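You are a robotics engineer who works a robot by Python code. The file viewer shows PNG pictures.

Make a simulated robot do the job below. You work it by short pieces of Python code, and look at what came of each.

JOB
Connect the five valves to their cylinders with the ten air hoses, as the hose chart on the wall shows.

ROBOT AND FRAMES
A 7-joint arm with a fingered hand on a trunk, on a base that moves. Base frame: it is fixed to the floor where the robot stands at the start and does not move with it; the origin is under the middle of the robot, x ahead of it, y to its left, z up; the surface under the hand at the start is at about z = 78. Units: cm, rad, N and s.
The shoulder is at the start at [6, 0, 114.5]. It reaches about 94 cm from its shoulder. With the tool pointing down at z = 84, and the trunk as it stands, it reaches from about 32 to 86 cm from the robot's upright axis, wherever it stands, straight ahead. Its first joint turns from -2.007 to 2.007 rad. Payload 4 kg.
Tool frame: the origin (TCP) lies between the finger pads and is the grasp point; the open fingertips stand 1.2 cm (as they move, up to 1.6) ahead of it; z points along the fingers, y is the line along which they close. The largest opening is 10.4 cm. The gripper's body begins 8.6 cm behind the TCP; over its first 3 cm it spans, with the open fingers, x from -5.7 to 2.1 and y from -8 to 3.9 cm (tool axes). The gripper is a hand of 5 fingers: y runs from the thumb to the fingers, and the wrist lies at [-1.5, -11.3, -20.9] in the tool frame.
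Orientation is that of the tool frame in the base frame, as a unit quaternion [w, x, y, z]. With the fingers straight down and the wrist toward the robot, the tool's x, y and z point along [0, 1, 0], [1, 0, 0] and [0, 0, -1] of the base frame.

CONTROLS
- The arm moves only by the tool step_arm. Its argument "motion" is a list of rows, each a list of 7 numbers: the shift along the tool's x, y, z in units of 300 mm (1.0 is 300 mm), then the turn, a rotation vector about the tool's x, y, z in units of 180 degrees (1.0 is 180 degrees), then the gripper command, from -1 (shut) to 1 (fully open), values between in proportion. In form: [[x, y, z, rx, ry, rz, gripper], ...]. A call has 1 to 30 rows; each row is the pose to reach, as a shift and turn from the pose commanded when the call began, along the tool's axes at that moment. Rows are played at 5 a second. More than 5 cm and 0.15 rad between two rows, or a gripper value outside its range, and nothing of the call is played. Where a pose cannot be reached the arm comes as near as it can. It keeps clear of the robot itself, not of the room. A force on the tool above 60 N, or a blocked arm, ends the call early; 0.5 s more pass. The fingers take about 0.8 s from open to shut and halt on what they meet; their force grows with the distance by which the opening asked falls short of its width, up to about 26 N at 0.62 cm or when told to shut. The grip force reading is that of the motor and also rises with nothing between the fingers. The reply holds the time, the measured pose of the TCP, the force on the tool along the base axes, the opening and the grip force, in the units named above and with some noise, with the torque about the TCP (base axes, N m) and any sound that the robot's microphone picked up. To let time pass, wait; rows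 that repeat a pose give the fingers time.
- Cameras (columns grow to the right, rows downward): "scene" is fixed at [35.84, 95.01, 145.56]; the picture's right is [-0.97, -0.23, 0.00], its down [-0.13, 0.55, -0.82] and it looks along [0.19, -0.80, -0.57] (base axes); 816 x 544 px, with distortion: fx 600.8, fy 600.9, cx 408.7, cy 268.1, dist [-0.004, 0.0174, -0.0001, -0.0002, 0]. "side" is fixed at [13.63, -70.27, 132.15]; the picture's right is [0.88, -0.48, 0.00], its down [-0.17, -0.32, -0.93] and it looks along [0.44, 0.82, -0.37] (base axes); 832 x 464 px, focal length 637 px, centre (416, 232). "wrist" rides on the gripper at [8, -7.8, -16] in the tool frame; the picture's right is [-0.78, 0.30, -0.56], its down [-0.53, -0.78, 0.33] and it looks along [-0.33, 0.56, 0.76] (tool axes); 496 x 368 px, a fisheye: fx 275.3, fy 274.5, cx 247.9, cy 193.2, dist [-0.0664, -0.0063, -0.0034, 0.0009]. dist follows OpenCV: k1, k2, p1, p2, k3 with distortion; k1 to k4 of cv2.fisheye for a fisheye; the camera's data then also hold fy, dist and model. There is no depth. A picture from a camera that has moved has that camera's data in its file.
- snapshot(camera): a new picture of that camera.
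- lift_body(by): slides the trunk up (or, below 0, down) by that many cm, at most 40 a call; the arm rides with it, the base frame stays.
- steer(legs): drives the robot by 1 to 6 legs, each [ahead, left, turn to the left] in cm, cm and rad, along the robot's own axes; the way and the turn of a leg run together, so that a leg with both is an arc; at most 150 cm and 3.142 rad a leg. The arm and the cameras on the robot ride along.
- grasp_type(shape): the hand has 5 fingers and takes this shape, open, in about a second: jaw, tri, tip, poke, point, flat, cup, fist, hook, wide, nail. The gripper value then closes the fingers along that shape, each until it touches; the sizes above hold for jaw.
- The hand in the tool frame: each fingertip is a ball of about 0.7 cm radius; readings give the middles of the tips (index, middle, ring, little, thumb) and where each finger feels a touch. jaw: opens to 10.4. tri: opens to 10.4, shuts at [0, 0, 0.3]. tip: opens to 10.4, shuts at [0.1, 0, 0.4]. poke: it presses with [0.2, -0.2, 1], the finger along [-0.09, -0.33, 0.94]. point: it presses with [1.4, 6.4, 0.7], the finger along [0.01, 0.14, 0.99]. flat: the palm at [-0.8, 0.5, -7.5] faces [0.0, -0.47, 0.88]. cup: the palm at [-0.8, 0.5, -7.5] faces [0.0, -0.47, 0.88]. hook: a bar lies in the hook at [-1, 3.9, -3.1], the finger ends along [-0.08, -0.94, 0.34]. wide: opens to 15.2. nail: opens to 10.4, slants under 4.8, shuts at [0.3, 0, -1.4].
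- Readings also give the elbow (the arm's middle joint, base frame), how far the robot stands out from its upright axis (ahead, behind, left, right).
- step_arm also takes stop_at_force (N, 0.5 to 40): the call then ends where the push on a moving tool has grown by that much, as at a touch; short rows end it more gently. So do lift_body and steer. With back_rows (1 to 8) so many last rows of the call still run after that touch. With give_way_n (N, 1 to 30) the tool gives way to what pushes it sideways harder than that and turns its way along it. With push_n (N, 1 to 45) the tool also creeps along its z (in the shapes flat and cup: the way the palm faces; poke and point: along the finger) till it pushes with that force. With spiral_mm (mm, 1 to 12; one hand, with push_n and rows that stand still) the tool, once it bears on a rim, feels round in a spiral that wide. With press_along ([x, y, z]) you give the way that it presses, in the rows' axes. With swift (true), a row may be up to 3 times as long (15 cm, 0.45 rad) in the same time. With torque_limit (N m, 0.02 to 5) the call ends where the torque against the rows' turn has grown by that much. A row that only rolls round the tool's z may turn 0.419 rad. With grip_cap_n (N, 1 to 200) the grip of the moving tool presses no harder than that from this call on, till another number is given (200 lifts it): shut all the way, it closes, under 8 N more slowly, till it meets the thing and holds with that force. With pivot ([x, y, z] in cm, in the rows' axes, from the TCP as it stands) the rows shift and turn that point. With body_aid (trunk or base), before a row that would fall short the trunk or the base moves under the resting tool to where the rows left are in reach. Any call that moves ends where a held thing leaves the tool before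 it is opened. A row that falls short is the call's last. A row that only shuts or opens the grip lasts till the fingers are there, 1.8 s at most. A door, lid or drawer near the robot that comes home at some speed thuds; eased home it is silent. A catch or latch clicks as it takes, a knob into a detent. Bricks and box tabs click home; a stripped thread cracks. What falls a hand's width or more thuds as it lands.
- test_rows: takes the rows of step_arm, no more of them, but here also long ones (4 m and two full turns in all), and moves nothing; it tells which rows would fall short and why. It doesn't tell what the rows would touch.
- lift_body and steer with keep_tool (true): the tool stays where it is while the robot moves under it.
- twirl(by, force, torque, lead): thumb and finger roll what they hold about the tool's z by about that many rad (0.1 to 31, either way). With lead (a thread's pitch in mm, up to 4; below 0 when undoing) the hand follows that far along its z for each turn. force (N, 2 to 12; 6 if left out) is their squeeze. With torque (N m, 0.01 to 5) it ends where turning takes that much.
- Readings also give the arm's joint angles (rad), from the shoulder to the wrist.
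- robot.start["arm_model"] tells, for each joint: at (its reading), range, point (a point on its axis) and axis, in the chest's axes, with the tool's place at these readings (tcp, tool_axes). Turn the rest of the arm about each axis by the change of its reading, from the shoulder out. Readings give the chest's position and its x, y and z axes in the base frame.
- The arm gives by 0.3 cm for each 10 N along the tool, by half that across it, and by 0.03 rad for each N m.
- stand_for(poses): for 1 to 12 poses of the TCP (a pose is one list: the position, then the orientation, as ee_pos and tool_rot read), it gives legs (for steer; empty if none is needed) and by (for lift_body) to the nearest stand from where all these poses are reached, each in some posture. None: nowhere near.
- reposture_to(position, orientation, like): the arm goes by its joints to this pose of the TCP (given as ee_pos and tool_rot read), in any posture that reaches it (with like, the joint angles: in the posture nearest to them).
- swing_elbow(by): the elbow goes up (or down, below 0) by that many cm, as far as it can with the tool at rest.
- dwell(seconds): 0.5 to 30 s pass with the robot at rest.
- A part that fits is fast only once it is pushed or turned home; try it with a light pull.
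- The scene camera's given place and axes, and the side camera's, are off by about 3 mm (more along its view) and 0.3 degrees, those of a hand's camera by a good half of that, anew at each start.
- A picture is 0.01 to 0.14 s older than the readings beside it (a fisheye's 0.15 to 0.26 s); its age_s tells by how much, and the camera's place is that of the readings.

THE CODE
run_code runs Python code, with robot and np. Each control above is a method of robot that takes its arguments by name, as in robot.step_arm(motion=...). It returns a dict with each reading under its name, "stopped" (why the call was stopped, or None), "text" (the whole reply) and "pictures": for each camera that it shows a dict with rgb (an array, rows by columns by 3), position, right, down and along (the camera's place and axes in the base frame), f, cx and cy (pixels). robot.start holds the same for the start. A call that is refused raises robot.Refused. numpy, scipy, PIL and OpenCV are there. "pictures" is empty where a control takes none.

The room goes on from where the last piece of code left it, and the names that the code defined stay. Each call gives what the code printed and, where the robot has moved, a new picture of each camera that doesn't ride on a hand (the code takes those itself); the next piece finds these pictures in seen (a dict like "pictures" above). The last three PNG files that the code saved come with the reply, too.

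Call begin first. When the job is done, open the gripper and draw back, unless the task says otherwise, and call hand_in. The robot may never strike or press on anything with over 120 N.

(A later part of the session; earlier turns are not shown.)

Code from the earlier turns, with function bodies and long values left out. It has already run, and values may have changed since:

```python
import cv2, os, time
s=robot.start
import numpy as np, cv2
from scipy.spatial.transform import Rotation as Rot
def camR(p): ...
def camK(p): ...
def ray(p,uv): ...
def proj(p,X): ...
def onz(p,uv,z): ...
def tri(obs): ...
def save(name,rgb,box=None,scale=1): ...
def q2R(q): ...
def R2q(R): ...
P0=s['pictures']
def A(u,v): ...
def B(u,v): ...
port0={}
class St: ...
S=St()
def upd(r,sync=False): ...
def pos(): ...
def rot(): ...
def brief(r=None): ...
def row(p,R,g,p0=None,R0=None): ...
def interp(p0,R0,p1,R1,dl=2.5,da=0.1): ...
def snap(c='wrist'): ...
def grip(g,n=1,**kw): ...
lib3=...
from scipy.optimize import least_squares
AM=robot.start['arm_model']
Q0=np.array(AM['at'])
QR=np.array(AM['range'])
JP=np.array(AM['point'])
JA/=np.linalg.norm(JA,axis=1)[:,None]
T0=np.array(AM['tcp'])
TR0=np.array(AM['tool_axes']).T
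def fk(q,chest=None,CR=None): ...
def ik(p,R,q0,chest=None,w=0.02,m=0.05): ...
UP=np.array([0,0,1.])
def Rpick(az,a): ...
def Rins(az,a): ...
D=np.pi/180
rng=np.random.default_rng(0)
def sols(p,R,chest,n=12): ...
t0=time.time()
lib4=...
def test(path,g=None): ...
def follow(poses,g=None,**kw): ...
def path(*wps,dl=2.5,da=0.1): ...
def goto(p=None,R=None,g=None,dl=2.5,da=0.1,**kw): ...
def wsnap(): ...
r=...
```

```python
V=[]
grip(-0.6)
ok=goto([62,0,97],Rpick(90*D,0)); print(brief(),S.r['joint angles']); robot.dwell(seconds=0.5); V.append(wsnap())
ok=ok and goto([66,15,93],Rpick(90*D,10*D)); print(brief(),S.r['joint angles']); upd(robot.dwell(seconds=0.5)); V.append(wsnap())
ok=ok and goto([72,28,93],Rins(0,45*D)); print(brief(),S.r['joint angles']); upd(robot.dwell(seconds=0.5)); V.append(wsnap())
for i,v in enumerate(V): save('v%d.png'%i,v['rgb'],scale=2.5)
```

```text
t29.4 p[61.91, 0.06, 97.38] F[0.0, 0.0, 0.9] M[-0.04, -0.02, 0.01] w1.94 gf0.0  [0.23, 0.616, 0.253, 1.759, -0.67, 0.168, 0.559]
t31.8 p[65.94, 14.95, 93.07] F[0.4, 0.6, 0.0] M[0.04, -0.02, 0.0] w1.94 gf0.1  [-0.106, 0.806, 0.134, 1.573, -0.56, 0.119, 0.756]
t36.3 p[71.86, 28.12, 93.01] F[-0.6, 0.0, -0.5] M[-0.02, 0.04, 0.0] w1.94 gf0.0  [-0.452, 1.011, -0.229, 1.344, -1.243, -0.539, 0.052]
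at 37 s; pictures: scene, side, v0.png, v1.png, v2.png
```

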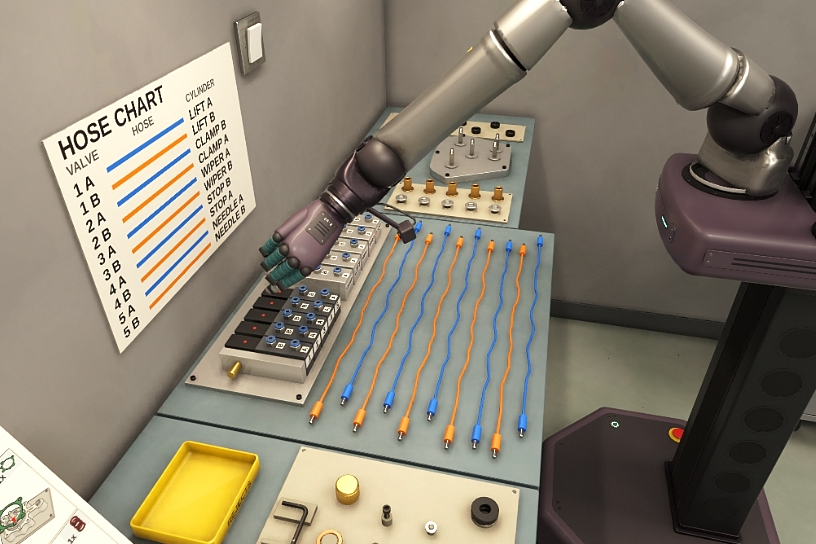

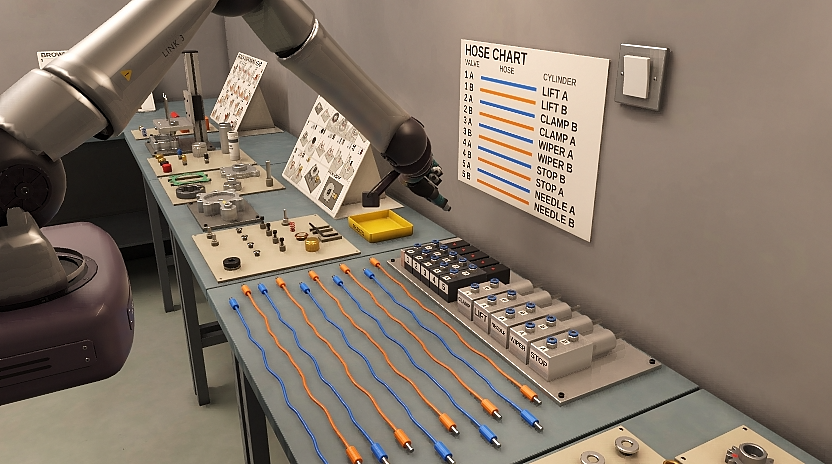

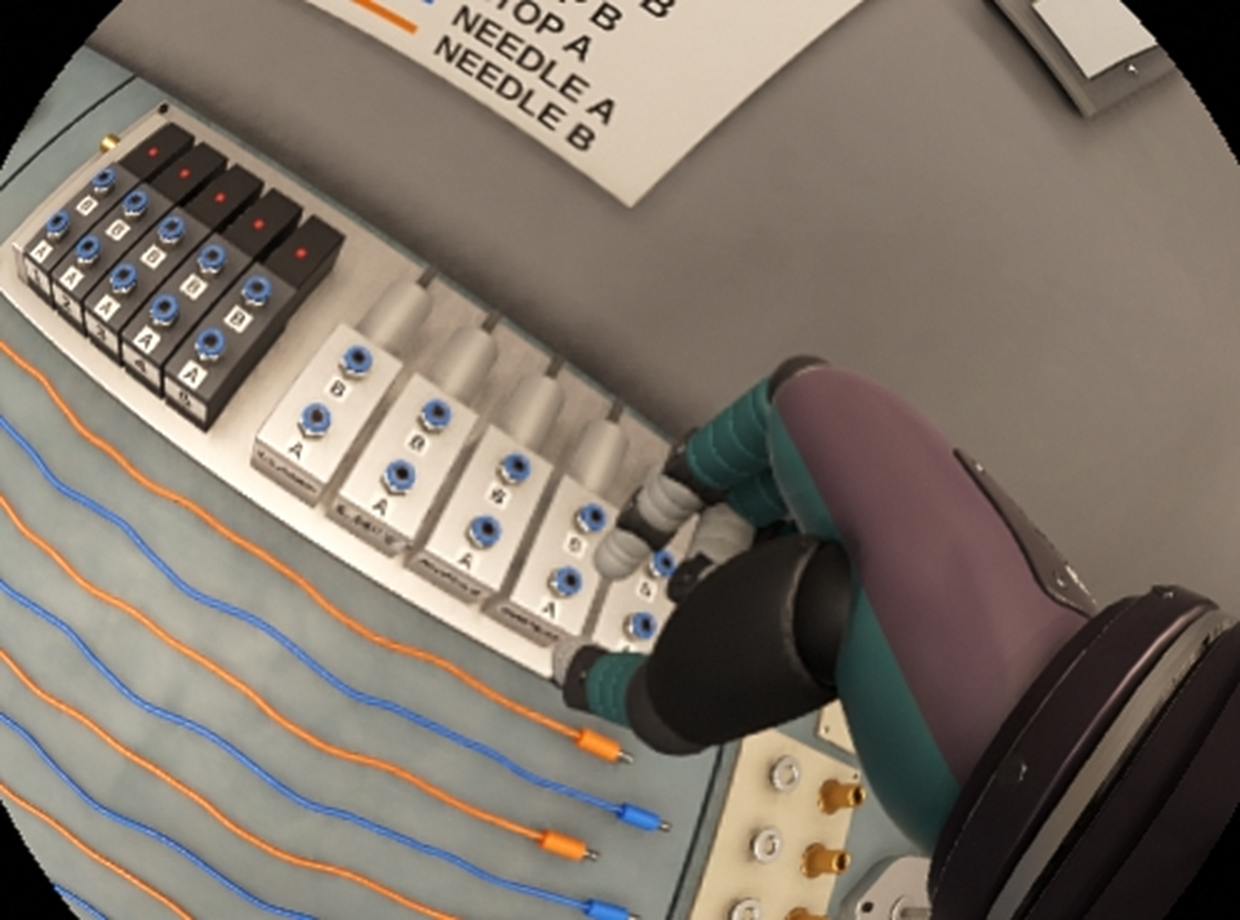

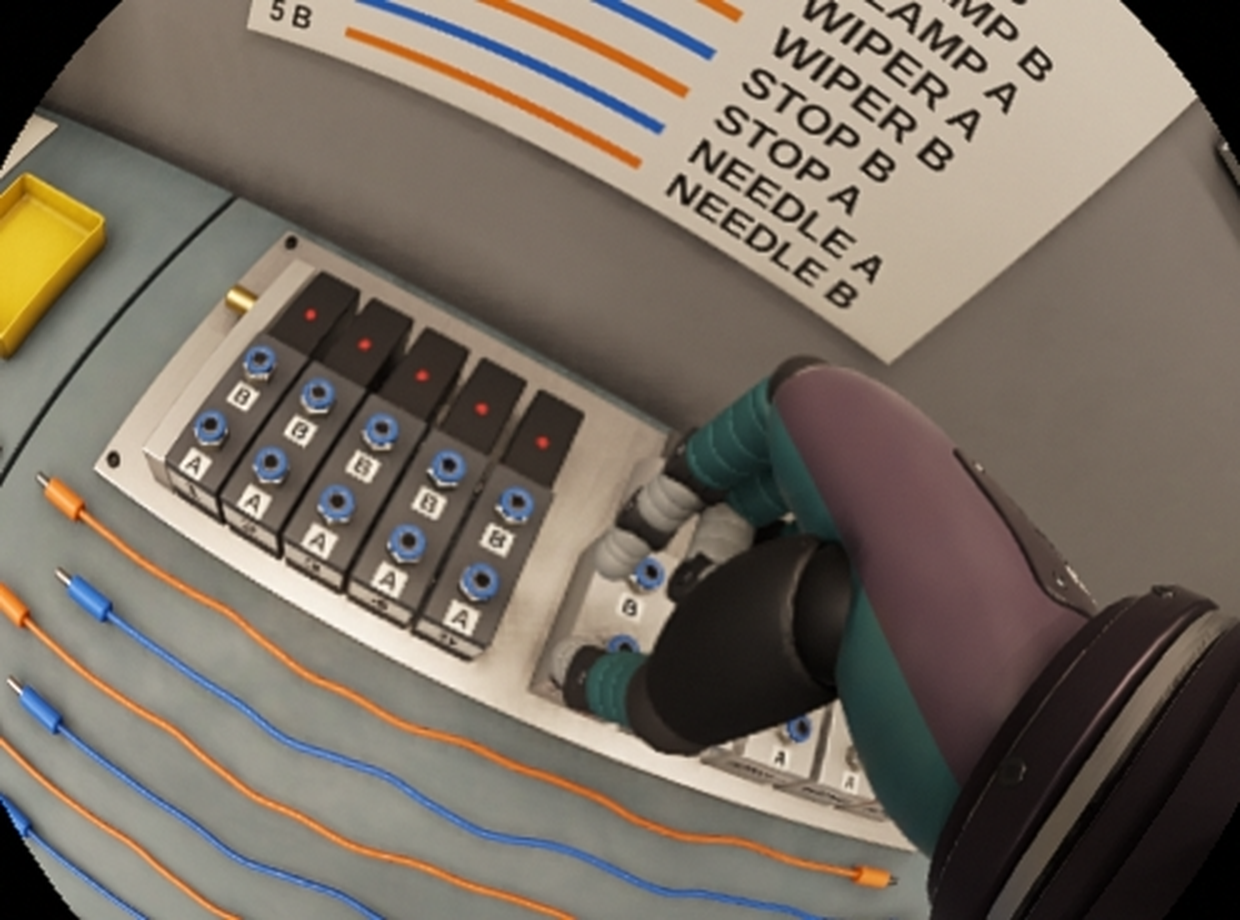

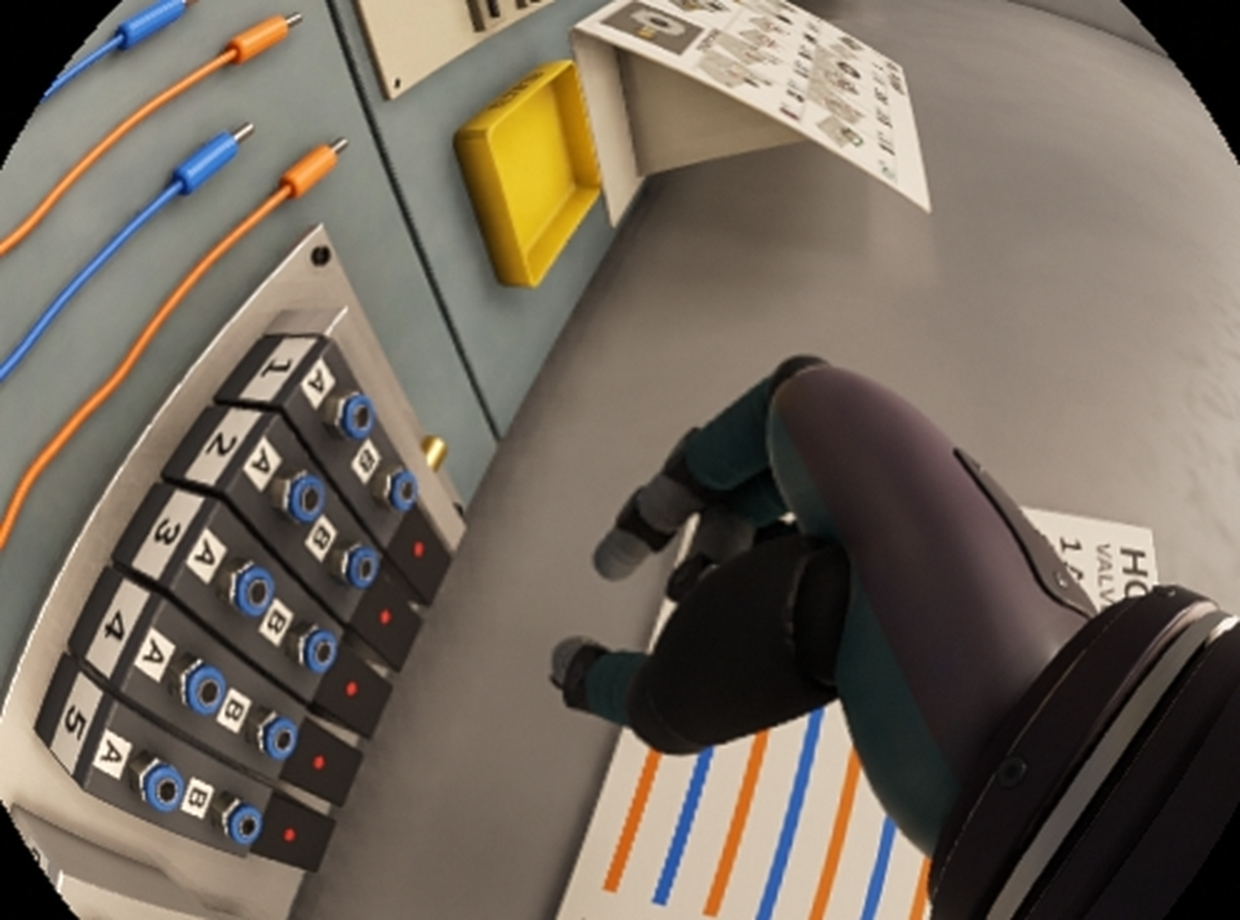

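```python
def view(p,R):
    ok=goto(p,R); upd(robot.dwell(seconds=0.6)); V.append(wsnap()); print(len(V)-1,brief(),S.r['joint angles']); return ok
view([72,20,91],Rins(0,25*D))
view([72,8,92],Rins(0,35*D))
view([72,-4,92],Rins(0,35*D))
view([70,-12,91],Rins(0,25*D))
view([66,-12,92],Rins(-45*D,60*D))
for i in [4,5,6]: save('v%d.png'%i,V[i]['rgb'],scale=2.2)
```

```text
3 t38.8 p[71.88, 20.06, 90.81] F[0.6, -0.6, -0.6] M[-0.01, 0.02, -0.03] w1.94 gf0.0  [-0.408, 1.096, -0.314, 1.555, -0.63, -0.918, -0.742]
4 t40.9 p[72.12, 8.01, 92.03] F[-0.7, 0.1, -0.7] M[0.0, 0.01, 0.02] w1.94 gf0.0  [-0.209, 1.033, -0.401, 1.532, -1.059, -0.972, -0.375]
5 t43.1 p[72.03, -3.99, 92.12] F[0.0, 0.3, -0.7] M[-0.01, 0.0, -0.02] w1.94 gf0.0  [-0.007, 1.084, -0.469, 1.438, -1.213, -1.147, -0.319]
6 t45.0 p[69.92, -12.07, 91.25] F[0.1, 0.0, 0.1] M[0.01, -0.02, 0.02] w1.94 gf0.0  [0.168, 1.164, -0.461, 1.438, -1.145, -1.333, -0.572]
7 t48.4 p[65.86, -12.14, 92.12] F[-0.5, -0.3, -0.4] M[-0.01, -0.01, 0.02] w1.94 gf0.1  [-0.059, 0.878, -0.482, 1.66, -1.244, -0.609, 0.375]
at 48 s; pictures: scene, side, v4.png, v5.png, v6.png
```

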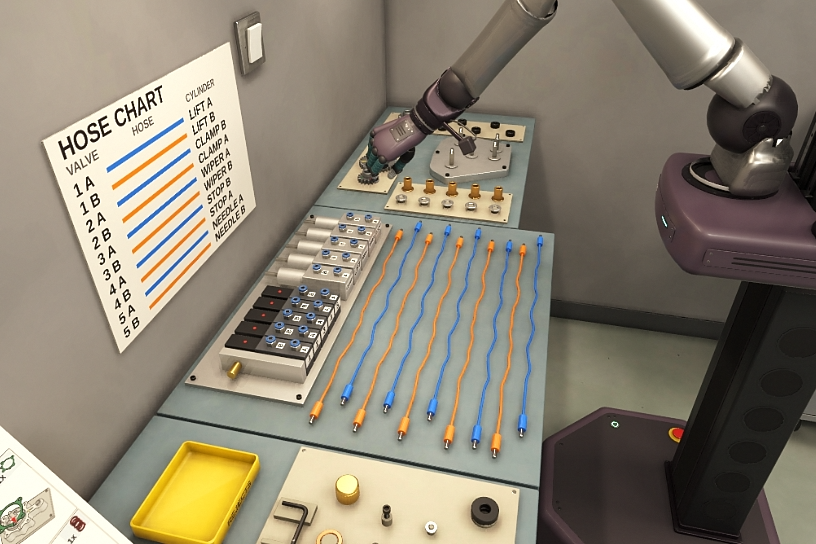

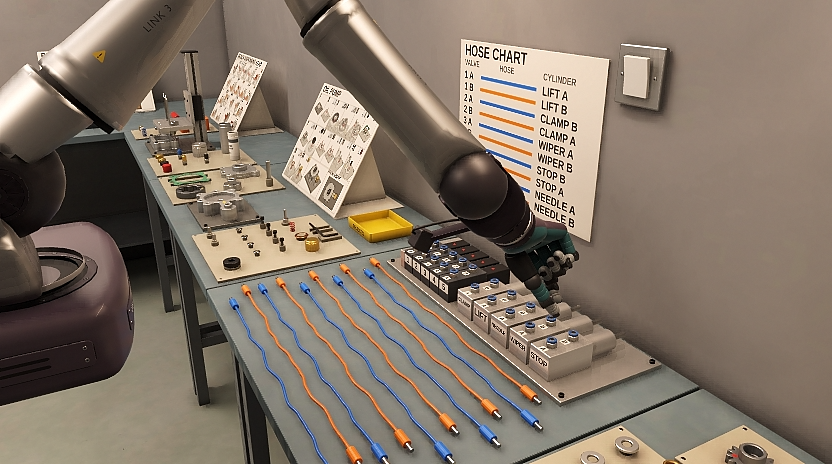

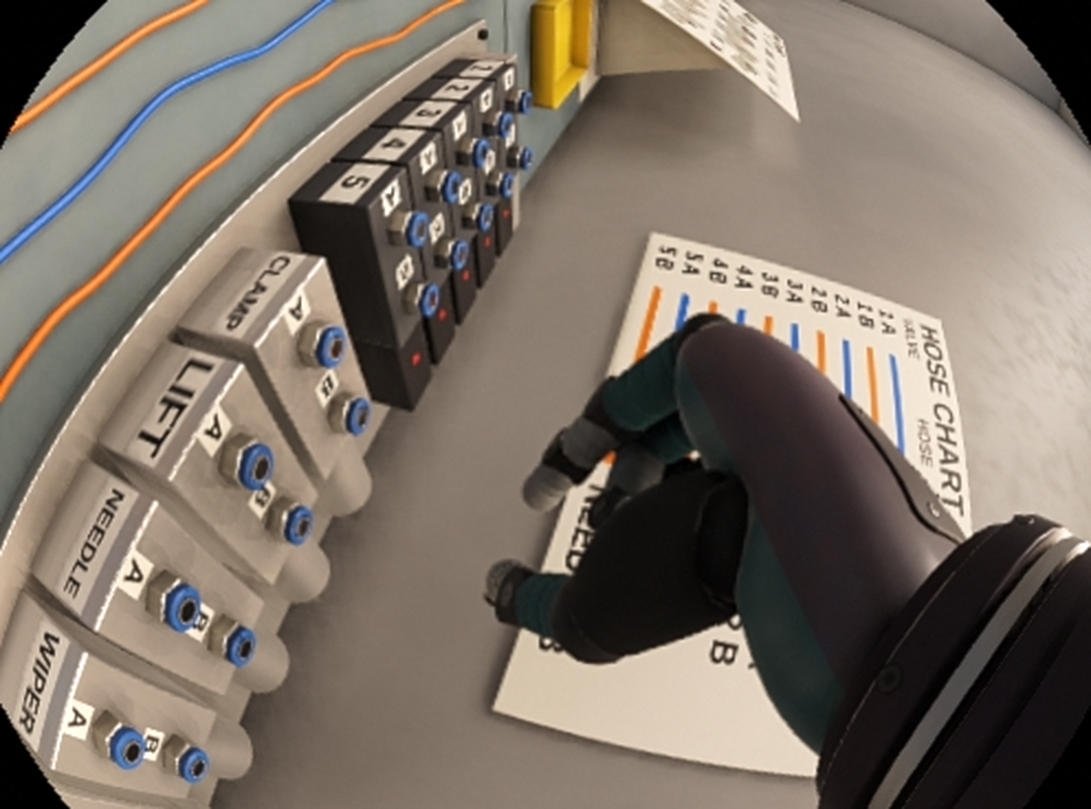

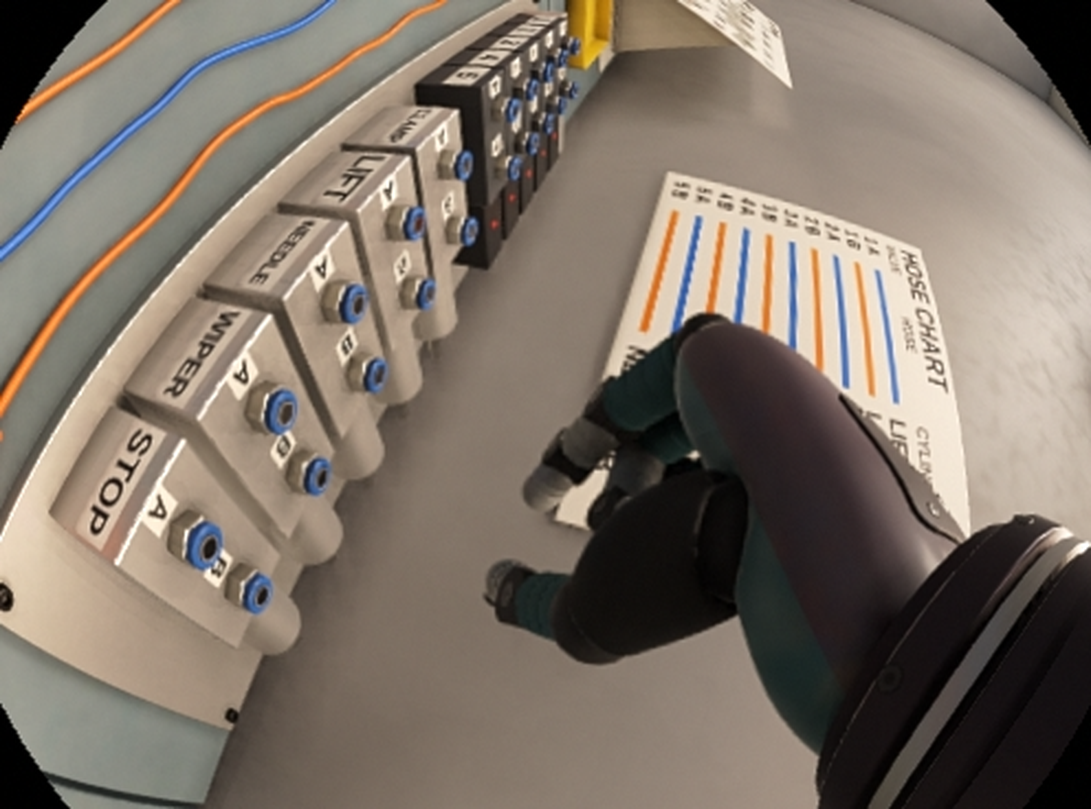

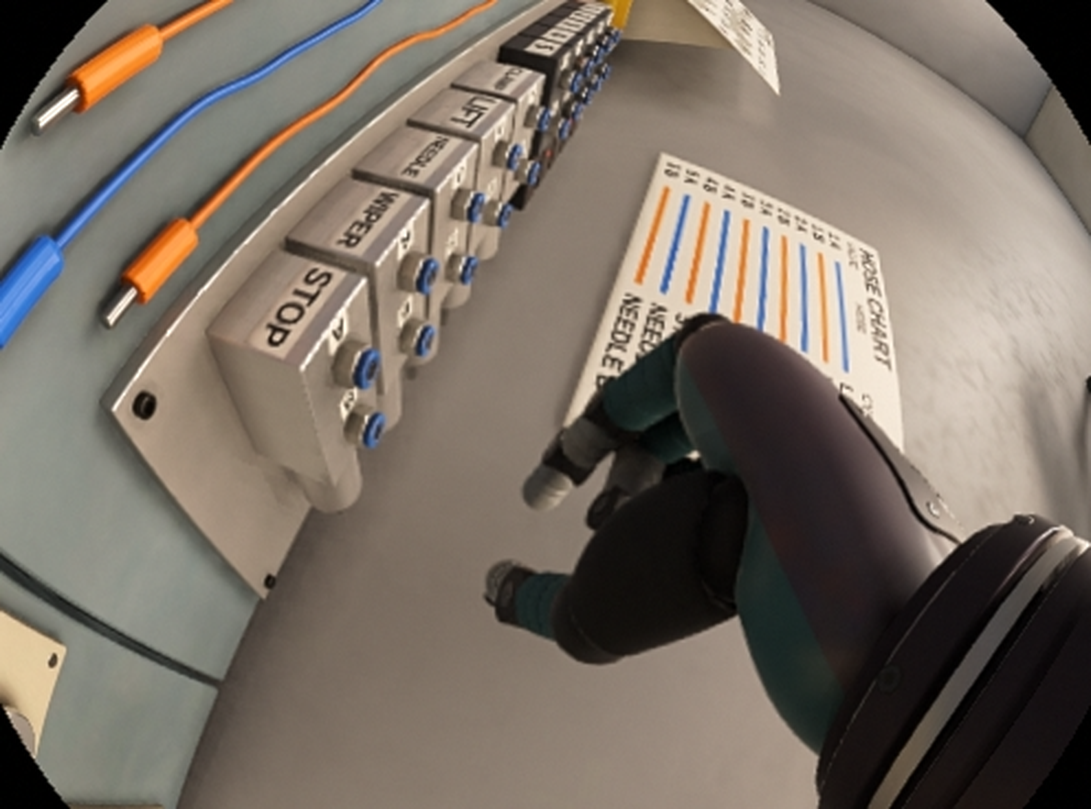

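```python
import pickle
pickle.dump(V,open('V.pkl','wb'))
def collar(p,X,dbg=None):
    uv=proj(p,X); dist=np.linalg.norm(X-p['position']); rad=p['f']*0.7/dist
    H,W=p['rgb'].shape[:2]; h=int(rad*1.6+4)
    u0,v0=int(round(uv[0])),int(round(uv[1]))
    if u0-h<0 or v0-h<0 or u0+h>=W or v0+h>=H: return None
    c=p['rgb'][v0-h:v0+h+1,u0-h:u0+h+1].astype(np.float32); k=6
    c=cv2.resize(c,None,fx=k,fy=k,interpolation=cv2.INTER_CUBIC)
    b=(c[...,2]-c[...,0])/(c.sum(2)+30)
    top=np.percentile(b,98)
    if top<0.08: return None
    m=(b>0.5*top-0.02).astype(np.uint8)
    m=cv2.morphologyEx(m,cv2.MORPH_CLOSE,np.ones((9,9),np.uint8))
    n,lab,st,ce=cv2.connectedComponentsWithStats(m)
    if n<2: return None
    i=1+np.argmax(st[1:,4]); x,y,w,hh,a=st[i]
    if x==0 or y==0 or x+w==m.shape[1] or y+hh==m.shape[0]: return None
    hull=cv2.convexHull(np.argwhere(lab==i)[:,::-1].astype(np.int32)); M=cv2.moments(hull)
    return np.array([(M['m10']/M['m00']+.5)/k-.5+u0-h,(M['m01']/M['m00']+.5)/k-.5+v0-h]),max(cv2.minAreaRect(hull)[1])/k*dist/p['f']
names=list(port0)
views=[P0['scene'],P0['side'],dict(P0['wrist'],tp=np.array(s['ee_pos']),tR=q2R(s['tool_rot']))]+V
obs=[]
for vi,p in enumerate(views):
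    sz=[]
    for k in names:
        if vi>=2 and np.linalg.norm(port0[k]-p['position'])>(50 if vi==2 else 32): continue
        o=collar(p,port0[k]-[0,0,0.1])
        if o is not None and 0.9<o[1]<1.8: obs.append((vi,k,o[0])); sz.append(o[1])
    print(vi,len(sz),np.median(sz))
def corr(p,d):
    q=dict(p); R=camR(p); q['position']=np.array(p['position'])+R@d[:3]; R2=R@Rot.from_rotvec(d[3:6]).as_matrix()
    q['right'],q['down'],q['along']=R2.T; return q
nv=len(views)
def unpack(x): return x[:60].reshape(20,3),x[60:66],x[66:72],x[72:78],x[78:].reshape(-1,6)
byv={vi:[(names.index(k),uv) for v,k,uv in obs if v==vi] for vi in range(nv)}
def res(x,raw=False):
    X,ds,dd,dw,dv=unpack(x); out=[]
    for vi in range(nv):
        q=corr(views[vi],ds if vi==0 else dd if vi==1 else dw+dv[vi-2])
        if not byv[vi]: continue
        idx=[i for i,_ in byv[vi]]; out.append((np.atleast_2d(proj(q,X[idx]))-np.array([u for _,u in byv[vi]])).ravel()/0.3)
    if raw: return out
    sg=np.array([.3,.3,.5,.005,.005,.005])
    return np.concatenate(out+[ds/sg,dd/sg,dw/(sg*0.6),(dv/np.array([.03,.03,.03,.001,.001,.001])).ravel()])
x0=np.r_[np.array([port0[k] for k in names]).ravel(),np.zeros(18+6*(nv-2))]
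r=least_squares(res,x0,loss='soft_l1')
X,ds,dd,dw,dv=unpack(r.x)
for k,x in zip(names,X): print(k,x)
print(ds,dd,dw);print(dv); print([round(float(np.sqrt(np.mean(o**2))*0.3),2) for o in res(r.x,True)])
```

```text
0 20 1.4979550843685767
1 20 1.461241262037266
2 4 1.318644909547497
numpy/_core/fromnumeric.py:3860: RuntimeWarning: Mean of empty slice.
  return _methods._mean(a, axis=axis, dtype=dtype,
numpy/_core/_methods.py:144: RuntimeWarning: invalid value encountered in scalar divide
  ret = ret.dtype.type(ret / rcount)
3 0 nan
4 11 1.4528413129600721
5 10 1.4742439644426124
6 12 1.4280661011315168
7 13 1.399272871140846
8 10 1.4053273721691977
9 7 1.363013181691179
10 9 1.3480028317708
1A [68.661 31.081 83.954]
1B [72.687 31.096 83.928]
2A [68.674 27.703 83.933]
2B [72.688 27.7   83.955]
3A [68.677 24.316 83.921]
3B [72.687 24.319 83.964]
4A [68.663 20.922 83.946]
4B [72.664 20.907 83.991]
5A [68.662 17.522 83.936]
5B [72.691 17.529 83.97 ]
CA [68.638 10.711 83.937]
CB [72.647 10.711 83.964]
LA [68.676  5.718 83.904]
LB [72.704  5.728 83.908]
NA [68.711  0.719 83.886]
NB [72.695  0.71  83.933]
WA [68.719 -4.303 83.897]
WB [72.733 -4.301 83.912]
SA [68.717 -9.316 83.907]
SB [72.735 -9.325 83.914]
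[ 0.101 -0.034 -0.127 -0.    -0.     0.   ] [ 0.05   0.093  0.116 -0.001 -0.001  0.001] [-0.092  0.093  0.063 -0.002  0.002 -0.002]
[[ 0.016  0.007  0.003 -0.     0.001  0.   ]
 [-0.     0.     0.    -0.    -0.     0.   ]
 [-0.018 -0.012  0.007  0.    -0.    -0.   ]
 [ 0.019  0.    -0.004 -0.     0.001  0.   ]
 [-0.039  0.119 -0.023 -0.001 -0.001 -0.   ]
 [ 0.021 -0.056  0.01   0.     0.001  0.001]
 [-0.011  0.007  0.025  0.    -0.001 -0.002]
 [ 0.005 -0.013 -0.001  0.     0.     0.   ]
 [-0.005  0.008 -0.017 -0.    -0.     0.   ]]
[0.1, 0.22, 0.15, 0.14, 0.08, 0.1, 0.15, 0.3, 0.1, 0.14]
at 48 s; pictures: none, as the robot has not moved
```

```python
CAL={'scene':ds.copy(),'side':dd.copy(),'wrist':dw.copy()}
PORT={}
for i,y in enumerate([31.09,27.70,24.31,20.91,17.52]):
    PORT['%dA'%(i+1)]=np.array([68.68,y,84.03]);PORT['%dB'%(i+1)]=np.array([72.68,y,84.03])
for c,y in zip('CLNWS',[10.71,5.71,0.71,-4.30,-9.31]):
    PORT[c+'A']=np.array([68.70,y,84.03]);PORT[c+'B']=np.array([72.70,y,84.03])
lib5=r'''
def cam(c='wrist',n=1):
    ps=[snap(c) for i in range(n)]
    p=corr(ps[0],CAL[c])
    if n>1: p['rgb']=np.mean([q['rgb'] for q in ps],0).round().astype(np.uint8)
    p['tp']=pos(); p['tR']=rot(); p['name']=c; return p
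def ortho(p,c,half,z,res=0.02):
    # picture up = +x, picture left = +y
    hx,hy=(half,half) if np.isscalar(half) else half
    xs=c[0]+hx-(np.arange(int(2*hx/res))+.5)*res; ys=c[1]+hy-(np.arange(int(2*hy/res))+.5)*res
    Y,X=np.meshgrid(ys,xs); uv=proj(p,np.stack([X.ravel(),Y.ravel(),np.full(X.size,z)],1)).astype(np.float32).reshape(X.shape+(2,))
    return cv2.remap(p['rgb'],uv[...,0],uv[...,1],cv2.INTER_CUBIC)
def basis(d):
    a=np.cross(d,[0.3,0.5,0.81]); a/=np.linalg.norm(a); return a,np.cross(d,a)
def cylhull(p,a,b,r,n=24):
    d=(b-a)/np.linalg.norm(b-a); e1,e2=basis(d); t=np.arange(n)*2*np.pi/n
    ring=r*(np.outer(np.cos(t),e1)+np.outer(np.sin(t),e2))
    uv=proj(p,np.vstack([a+ring,b+ring])); idx=cv2.convexHull(uv.astype(np.float32),returnPoints=False)[:,0]
    return uv[idx]
def crop(p,X,half,size=500,polys=(),pts=()):
    uv=proj(p,X); h=half*p['f']/np.linalg.norm(np.array(X)-p['position']); k=size/(2*h)
    M=np.array([[k,0,size/2-k*uv[0]],[0,k,size/2-k*uv[1]]])
    im=cv2.warpAffine(p['rgb'],M,(size,size),flags=cv2.INTER_CUBIC)
    for pl in polys: cv2.polylines(im,[np.round((pl*k+M[:,2])*8).astype(np.int32)],True,(0,255,0),1,cv2.LINE_AA,3)
    for q in pts:
        q=proj(p,q)*k+M[:,2]; cv2.drawMarker(im,(int(round(q[0])),int(round(q[1]))),(255,0,255),cv2.MARKER_CROSS,10,1)
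    return im
'''
open('lib5.py','w').write(lib5); exec(lib5)
W=[corr(v,dw) for v in V]
def grid(im,res,step=0.5):
    im=im.copy(); n=int(round(step/res))
    im[::n,::4]=(255,255,255); im[::4,::n]=(255,255,255); return im
ims=[grid(ortho(W[i],c,(2,3),78.55,0.01),0.01) for i,c in [(6,(63,-12.5)),(7,(63,-12.5)),(1,(63,38.5)),(2,(63,38.5))]]
save('a.png',np.vstack([np.hstack(ims[:2]),np.hstack(ims[2:])]))
for i in (6,7,1,2): print(W[i]['position'])
```

```text
[ 52.197 -19.965  90.734]
[ 49.92   -7.022 101.897]
[ 58.225  20.063 110.142]
[55.001 20.305 98.647]
at 48 s; pictures: a.png
```

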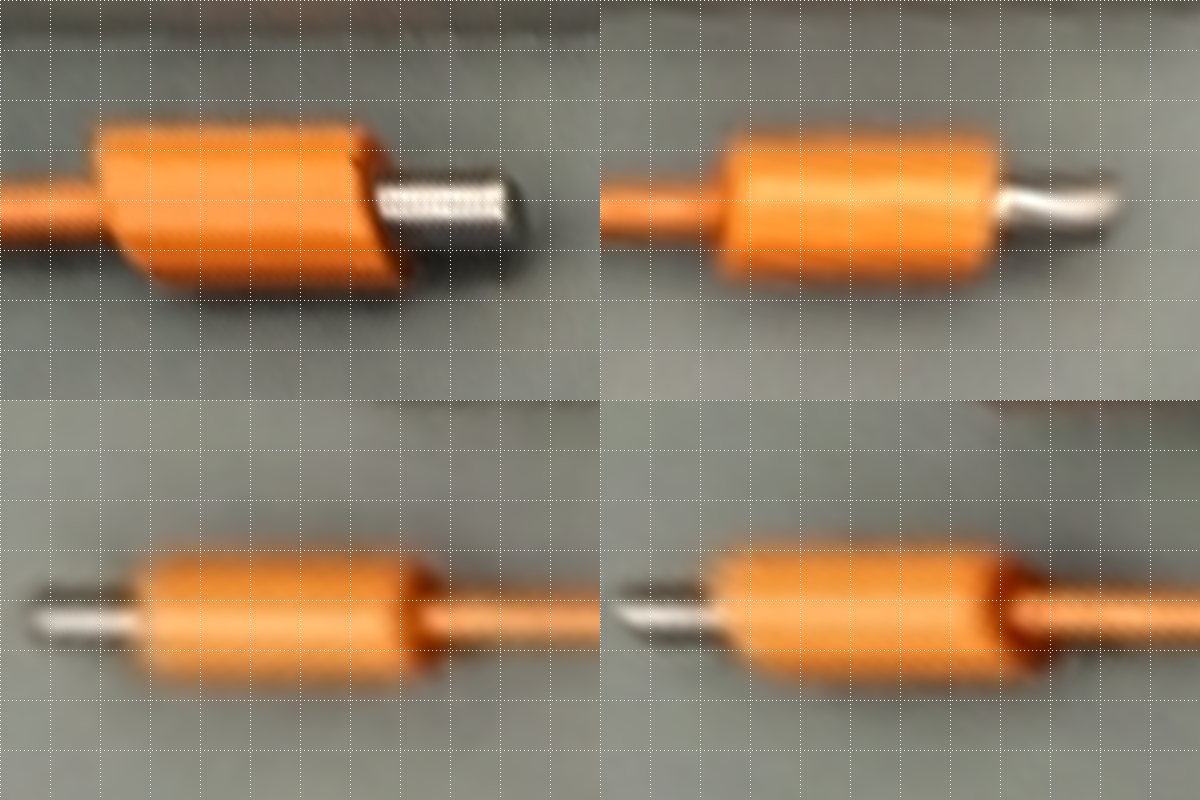

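```python
lib6=r'''
HL=1.3; SR=0.6; TIP=2.65
def sdist(poly,px):
    a=poly; b=np.roll(poly,-1,0); e=b-a; L=np.linalg.norm(e,axis=1); k=L>1e-6; a,e,L=a[k],e[k],L[k]
    n=np.stack([e[:,1],-e[:,0]],1)/L[:,None]
    if ((poly.mean(0)-a)*n).sum(1).mean()>0: n=-n
    return (px@n.T-(a*n).sum(1)).max(1)
def chroma(rgb,col):
    f=rgb.astype(np.float32)
    return ((f[...,0]-f[...,2]) if col=='o' else (f[...,2]-f[...,0]))/(f.max(2)*0.5+60)
def sig(x): return 1/(1+np.exp(np.clip(x,-30,30)))
def fitplug(ps,c,d,col,prior=None,occ=None,iters=2,dims=False,wide=0.5):
    c=np.array(c,float); d=np.array(d,float); d/=np.linalg.norm(d); hl,sr=HL,SR
    for it in range(iters):
        data=[]
        for p in ps:
            sc=p['f']/np.linalg.norm(c-p['position']); hull=cylhull(p,c-HL*d,c+HL*d,SR); mg=max(3,sc*(wide if it==0 else 0.3))
            H,Wd=p['rgb'].shape[:2]; lo=np.maximum(np.floor(hull.min(0)-mg),0).astype(int); hi=np.minimum(np.ceil(hull.max(0)+mg),[Wd-1,H-1]).astype(int)
            if (hi<=lo).any(): continue
            U,Vv=np.meshgrid(np.arange(lo[0],hi[0]+1),np.arange(lo[1],hi[1]+1)); px=np.stack([U.ravel(),Vv.ravel()],1)
            sd=sdist(hull,px); k=sd<mg
            if occ is not None:
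                for (a,b,r) in occ(p): k&=sdist(cylhull(p,a,b,r),px)>0.5
            px=px[k]; sd=sd[k]
            if len(px)<10: continue
            ch=chroma(p['rgb'],col)[px[:,1],px[:,0]]
            fg=max(np.percentile(ch,90),0.45); bg=np.clip(np.percentile(ch,20),-0.3,0.25)
            data.append((p,px,np.clip(((ch-bg)/(fg-bg)-0.5)*1.6+0.5,0,1),sc))
        e1,e2=basis(d)
        def un(x):
            dd=d+x[3]*e1+x[4]*e2; return c+x[:3],dd/np.linalg.norm(dd)
        def f(x):
            cc,dd=un(x); out=[]; h=HL+(x[5] if dims else 0); rr=SR+(x[6] if dims else 0)
            for p,px,o,sc in data:
                w=0.55 if it>0 else max(0.8,0.1*sc)
                m=sig(sdist(cylhull(p,cc-h*dd,cc+h*dd,rr),px)/w)
                m=np.maximum(m,sig(sdist(cylhull(p,cc-h*dd,cc-(h+1.5)*dd,0.25,12),px)/w))
                if dd@(p['position']-cc)>0: m=m*(1-0.8*sig(sdist(cylhull(p,cc+h*dd,cc+TIP*dd,0.3,12),px)/w))
                out.append((m-o)/0.3)
            if prior is not None: out.append(np.atleast_1d(prior(cc,dd)))
            out.append(x*0.5)
            return np.concatenate(out)
        r=least_squares(f,np.zeros(7 if dims else 5),diff_step=None,loss='soft_l1',max_nfev=25,x_scale=0.1)
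        c,d=un(r.x)
    q=float(np.sqrt(np.mean(r.fun**2))*0.3)
    if dims: print('dims',HL+r.x[5],SR+r.x[6])
    return c,d,q
def ontable(c,d): return np.array([(c[2]-78.6)/0.02,d[2]/0.02])
def plugcrop(p,c,d,half=3.2,size=400,pts=()):
    return crop(p,c,half,size,[cylhull(p,c-HL*d,c+HL*d,SR),cylhull(p,c+HL*d,c+TIP*d,0.3)],pts)
'''
open('lib6.py','w').write(lib6); exec(lib6)
SC0=corr(P0['scene'],ds);SD0=corr(P0['side'],dd)
t0=time.time()
ps=[W[6],W[7],SC0,SD0]
c,d,q=fitplug(ps,(63,-12,78.6),(0,-1,0),'o',dims=True); print(c,d,q)
r1=np.hstack([plugcrop(p,c,d,size=350) for p in ps])
ps=[W[1],W[2],SC0,SD0]
c,d,q=fitplug(ps,(63,38.8,78.6),(0,1,0),'o',dims=True); print(c,d,q)
r2=np.hstack([plugcrop(p,c,d,size=350) for p in ps])
c,d,q=fitplug(ps,(59.6,34.5,78.6),(0,1,0),'b',dims=True); print(c,d,q)
r3=np.hstack([plugcrop(p,c,d,size=350) for p in ps])
save('a.png',np.vstack([r1,r2,r3])); print(time.time()-t0)
```

```text
dims 1.2279341210248207 0.6108421333081083
[ 62.937 -12.067  78.505] [ 0.028 -0.999 -0.029] 0.1007874883877317
dims 1.1896341176025305 0.6302321122286264
[62.866 38.619 78.476] [ 0.022  0.998 -0.054] 0.13662193304486023
dims 1.1836711780783844 0.6022020024062531
[59.558 34.204 78.503] [ 0.013  0.999 -0.042] 0.11825133119622656
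3.755126714706421
at 48 s; pictures: a.png
```

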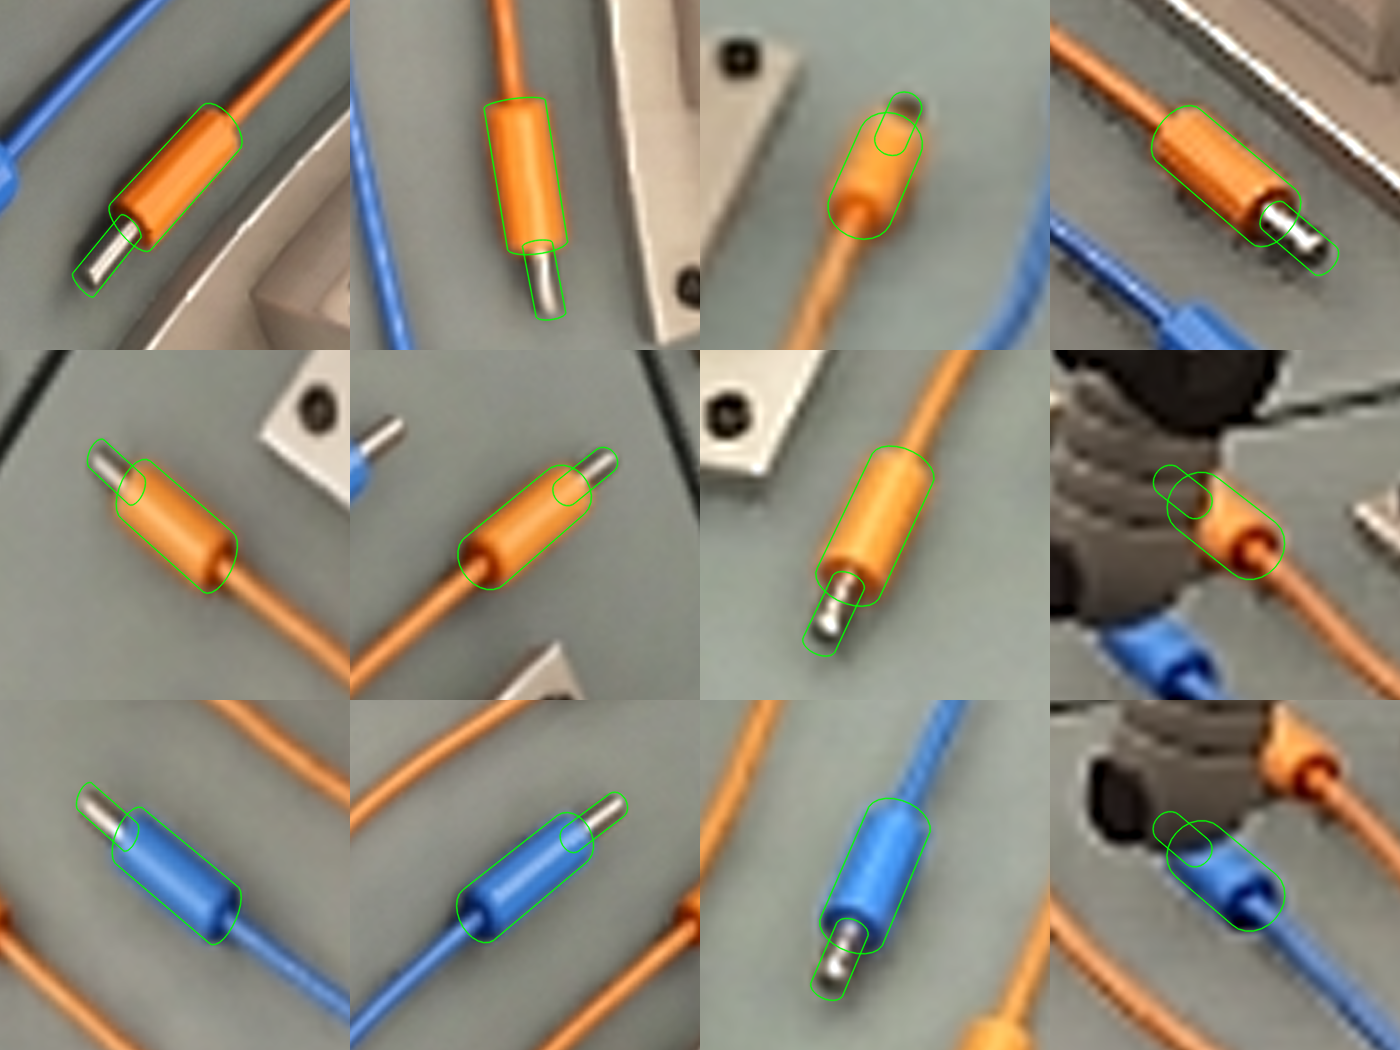

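```python
HL=1.25;SR=0.59;TIP=2.6
def ontable(c,d): return np.array([(c[2]-78.52)/0.02,d[2]/0.02])
def ony(p,uv,y):
    o,d=ray(p,uv); return o+d*(y-o[1])/d[1]
for uv in [(449.3,231.2),(449.3,237.6),(424.6,229.3),(424.6,236.5)]:
    print(ony(SD0,uv,-16.2)-[44.55,-12.3,103.8])
H={}
for i,(x,ya,yb) in enumerate([(62.9,38.6,-12),(59.55,34.2,-16.3),(56.1,38.8,-11.9),(52.7,34.2,-16.6),(49.5,38.7,-12.1),(46.4,34.3,-16.6),(42.9,38.9,-11.9),(39.3,37.9,-12.8),(36.5,39,-12.2),(33.2,34.2,-16.7)]):
    col='ob'[i%2]
    a=fitplug([SC0],(x,ya,78.52),(0,1,0),col,ontable); b=fitplug([SC0],(x+.1,yb,78.52),(0,-1,0),col,ontable,wide=0.9)
    H[i]=(a,b); print(i,col,a,b)
c,d,_=H[0][0]
AP=22*D
Rp=Rpick(90*D,AP)
print(test([(np.array([60,10,96.]),Rpick(110*D,10*D)),(c+[0,0,8],Rp),(c,Rp)])['text'])
follow(path(([60,10,96.],Rpick(110*D,10*D)),(c+[0,0,8],Rp),(c+[0,0,3.5],Rp))); upd(robot.dwell(seconds=0.6)); print(brief(),S.r['joint angles'])
w=cam(); f=fitplug([w],c,d,'o',ontable); print(f)
save('a.png',np.hstack([cv2.resize(w['rgb'],None,fx=2,fy=2,interpolation=cv2.INTER_CUBIC),plugcrop(w,f[0],f[1],size=736)]))
```

```text
[ 2.344 -3.9    3.391]
[ 2.359 -3.9    2.651]
[-0.675 -3.9    4.168]
[-0.671 -3.9    3.359]
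0 o (array([62.843, 38.667, 78.521]), array([ 0.013,  1.   , -0.01 ]), 0.13998644182802036) (array([ 62.912, -11.952,  78.521]), array([-0.004, -1.   ,  0.022]), 0.12680853584906418)
1 b (array([59.551, 34.211, 78.52 ]), array([ 0.004,  1.   , -0.001]), 0.12002585666252948) (array([ 59.624, -16.373,  78.52 ]), array([-0.005, -1.   ,  0.006]), 0.1007820665132985)
2 o (array([56.248, 38.678, 78.521]), array([ 0.015,  1.   , -0.017]), 0.1435325478267947) (array([ 56.298, -11.879,  78.521]), array([-0.002, -0.999,  0.033]), 0.12286387356983025)
3 b (array([52.944, 34.208, 78.52 ]), array([ 0.001,  1.   , -0.002]), 0.12192964486140566) (array([ 53.027, -16.309,  78.52 ]), array([ 0.006, -1.   ,  0.01 ]), 0.104338852526754)
4 o (array([49.651, 38.697, 78.521]), array([ 0.011,  1.   , -0.018]), 0.13267472912129455) (array([ 49.703, -11.919,  78.521]), array([-0.001, -0.999,  0.035]), 0.1247126958143163)
5 b (array([46.35 , 34.225, 78.52 ]), array([-0.004,  1.   ,  0.002]), 0.11846370472474688) (array([ 46.426, -16.3  ,  78.52 ]), array([ 0.006, -1.   ,  0.01 ]), 0.10648429502874603)
6 o (array([43.053, 38.667, 78.521]), array([ 0.001,  1.   , -0.01 ]), 0.14371171920634074) (array([ 43.111, -11.9  ,  78.52 ]), array([ 0.   , -0.999,  0.042]), 0.12394121466305372)
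7 b (array([39.31 , 37.721, 78.52 ]), array([-0.005,  1.   ,  0.002]), 0.11870939062827349) (array([ 39.438, -12.783,  78.52 ]), array([ 0.009, -1.   ,  0.016]), 0.10796169692824818)
8 o (array([36.464, 38.696, 78.521]), array([ 0.002,  1.   , -0.015]), 0.1383084181824329) (array([ 36.528, -11.862,  78.521]), array([ 0.01 , -0.999,  0.041]), 0.12665873004236733)
9 b (array([33.156, 34.26 , 78.52 ]), array([-0.   ,  1.   , -0.001]), 0.12429755750557069) (array([ 33.241, -16.277,  78.52 ]), array([ 0.004, -1.   ,  0.013]), 0.10646974892299559)
every row is in reach
fingertips at the last pose, as now bent (base frame): [[64.5, 38.8, 78.1], [62.4, 36.1, 82.5], [62.1, 34.3, 82.8], [62.0, 33.1, 82.8], [61.0, 38.8, 78.2]]
t54.5 p[62.95, 38.74, 81.92] F[-0.7, 0.8, 0.1] M[-0.01, 0.03, -0.04] w1.94 gf0.0  [-0.817, 1.208, -0.393, 1.304, -1.087, -0.148, 2.07]
(array([63.274, 38.794, 77.814]), array([-0.164,  0.986, -0.015]), 0.5236729552983208)
at 54 s; pictures: scene, side, a.png
```

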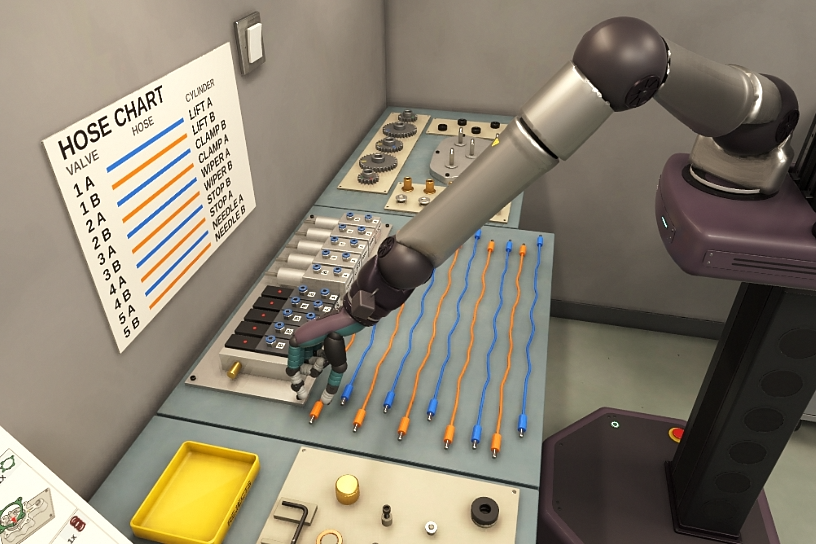

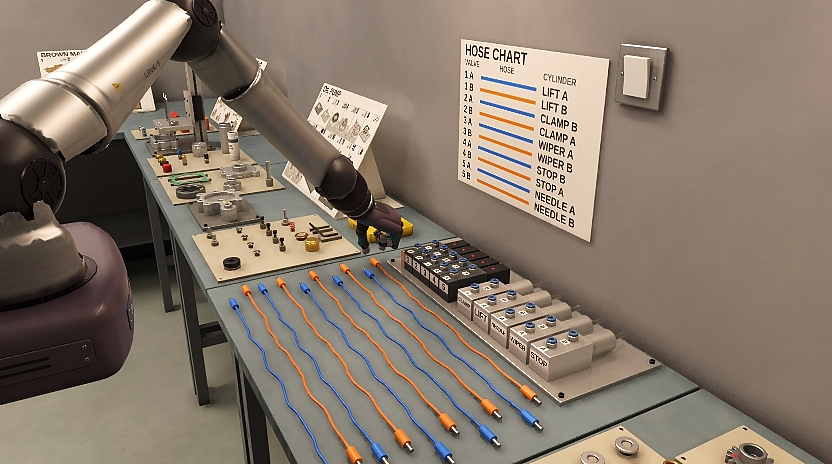

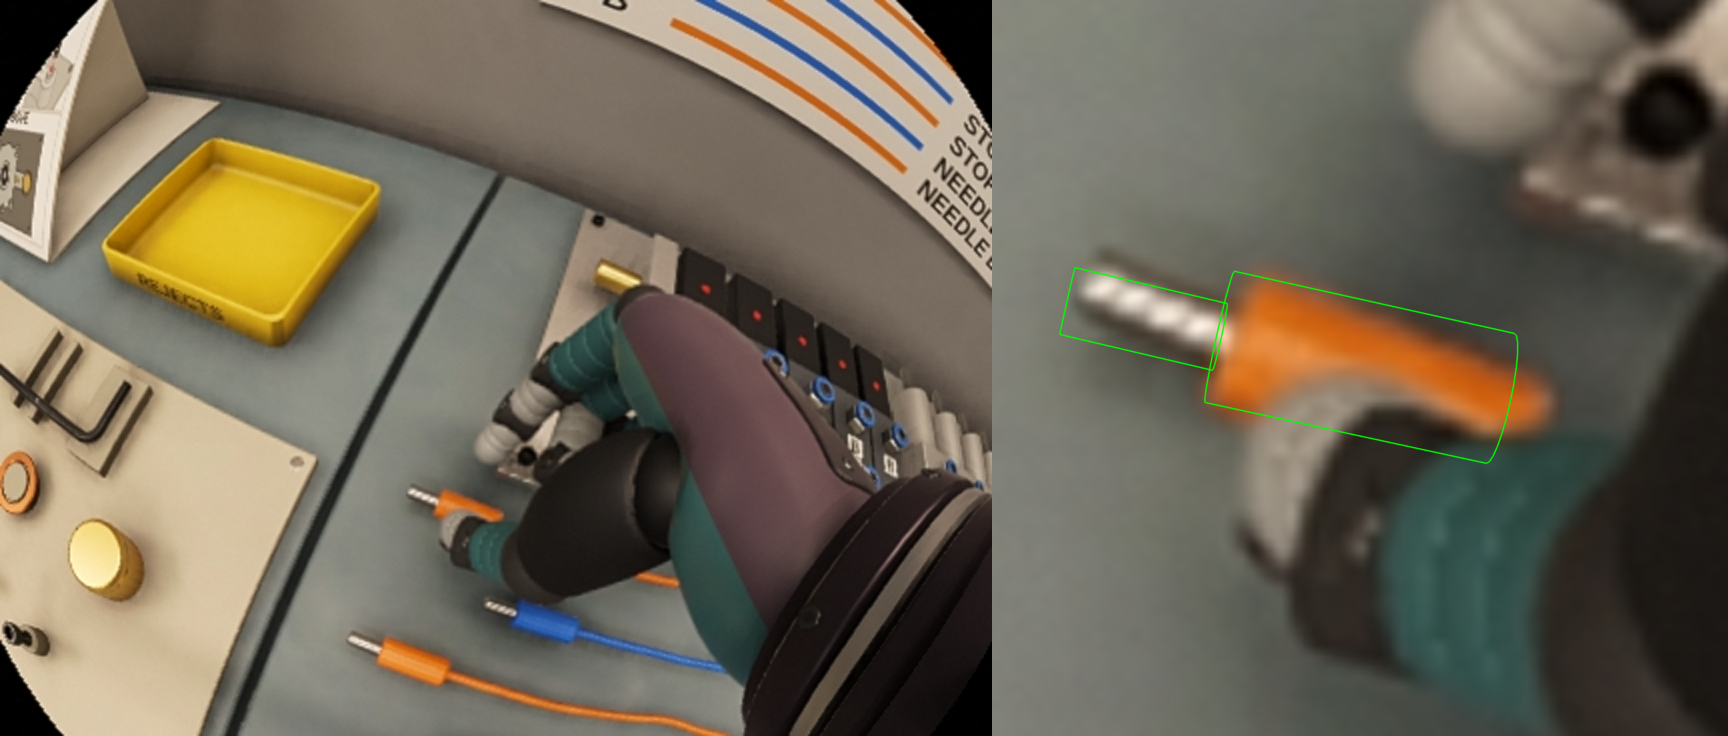

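```python
AP=30*D
c=np.array([62.87,38.65,78.52]); Rp=Rpick(90*D,AP)
pp=c-0.38*Rp[:,2]; pp[2]=79.0
goto(pp+[0,0,2.5],Rp); upd(robot.dwell(seconds=0.5)); print(brief(),S.r['fingertips'])
ok=goto(pp+[0,0,-0.3],dl=0.25,stop_at_force=2.5)
print(S.r['text'])
w=cam();sc_=cam('scene');sd_=cam('side')
save('a.png',np.hstack([crop(p,c+[0,0,2],7,520) for p in (w,sc_,sd_)]))
```

```text
t55.9 p[62.85, 38.31, 81.47] F[0.0, 0.1, 0.4] M[0.01, -0.01, 0.03] w1.94 gf0.0  [[0.02, 1.63, 0.37], [-0.89, -0.42, -4.71], [-2.5, -0.65, -5.66], [-3.6, -0.81, -6.07], [-0.03, -1.72, 0.32]]
!! follow ended: ep 0.65 er 0.003 t58.7 p[62.85, 38.55, 79.34] F[0.1, 0.8, 0.0] M[-0.03, -0.04, 0.0] w2.27 gf0.0 STOP stopped in row 11: the force on the tool changed by as much as was asked; the commanded pose now lies on the row's line, as far along as the tool got
t: 58.7
ee_pos: [62.85, 38.55, 79.34]
tool_rot: [-0.182, 0.683, 0.684, 0.182]
wrist_force: [0.1, 0.8, 0.0]
moment: [-0.03, -0.04, 0.0]
width: 2.27
gripper_force: 0.0
shape: tip
fingertips: [[0.02, 1.63, 0.37], [-0.89, -0.42, -4.71], [-2.5, -0.65, -5.66], [-3.6, -0.81, -6.07], [0.01, -1.87, 0.19]]
touch: [-, -, -, -, [-0.61, -2.09, 1.13]]
joint angles: [-0.881, 1.34, -0.562, 1.312, -0.735, -0.401, 1.96]
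elbow: [27.96, 26.29, 122.55]
joints allow a turn about the tool's z of: [1.745, -2.094]
trunk travel left (down, up): [-72.6, 26.4]
robot x, y, heading: [0.25, -0.22, 0.002]
stands out: [67.2, 27.6, 39.8, 27.6]
chest position: [0.23, 0.25, 114.61]
chest axes: [[1.0, 0.0, -0.0017], [0.0, 1.0, -0.0021], [0.0017, 0.0021, 1.0]]
stopped in row 11: the force on the tool changed by as much as was asked; the commanded pose now lies on the row's line, as far along as the tool got
at 59 s; pictures: scene, side, a.png
```

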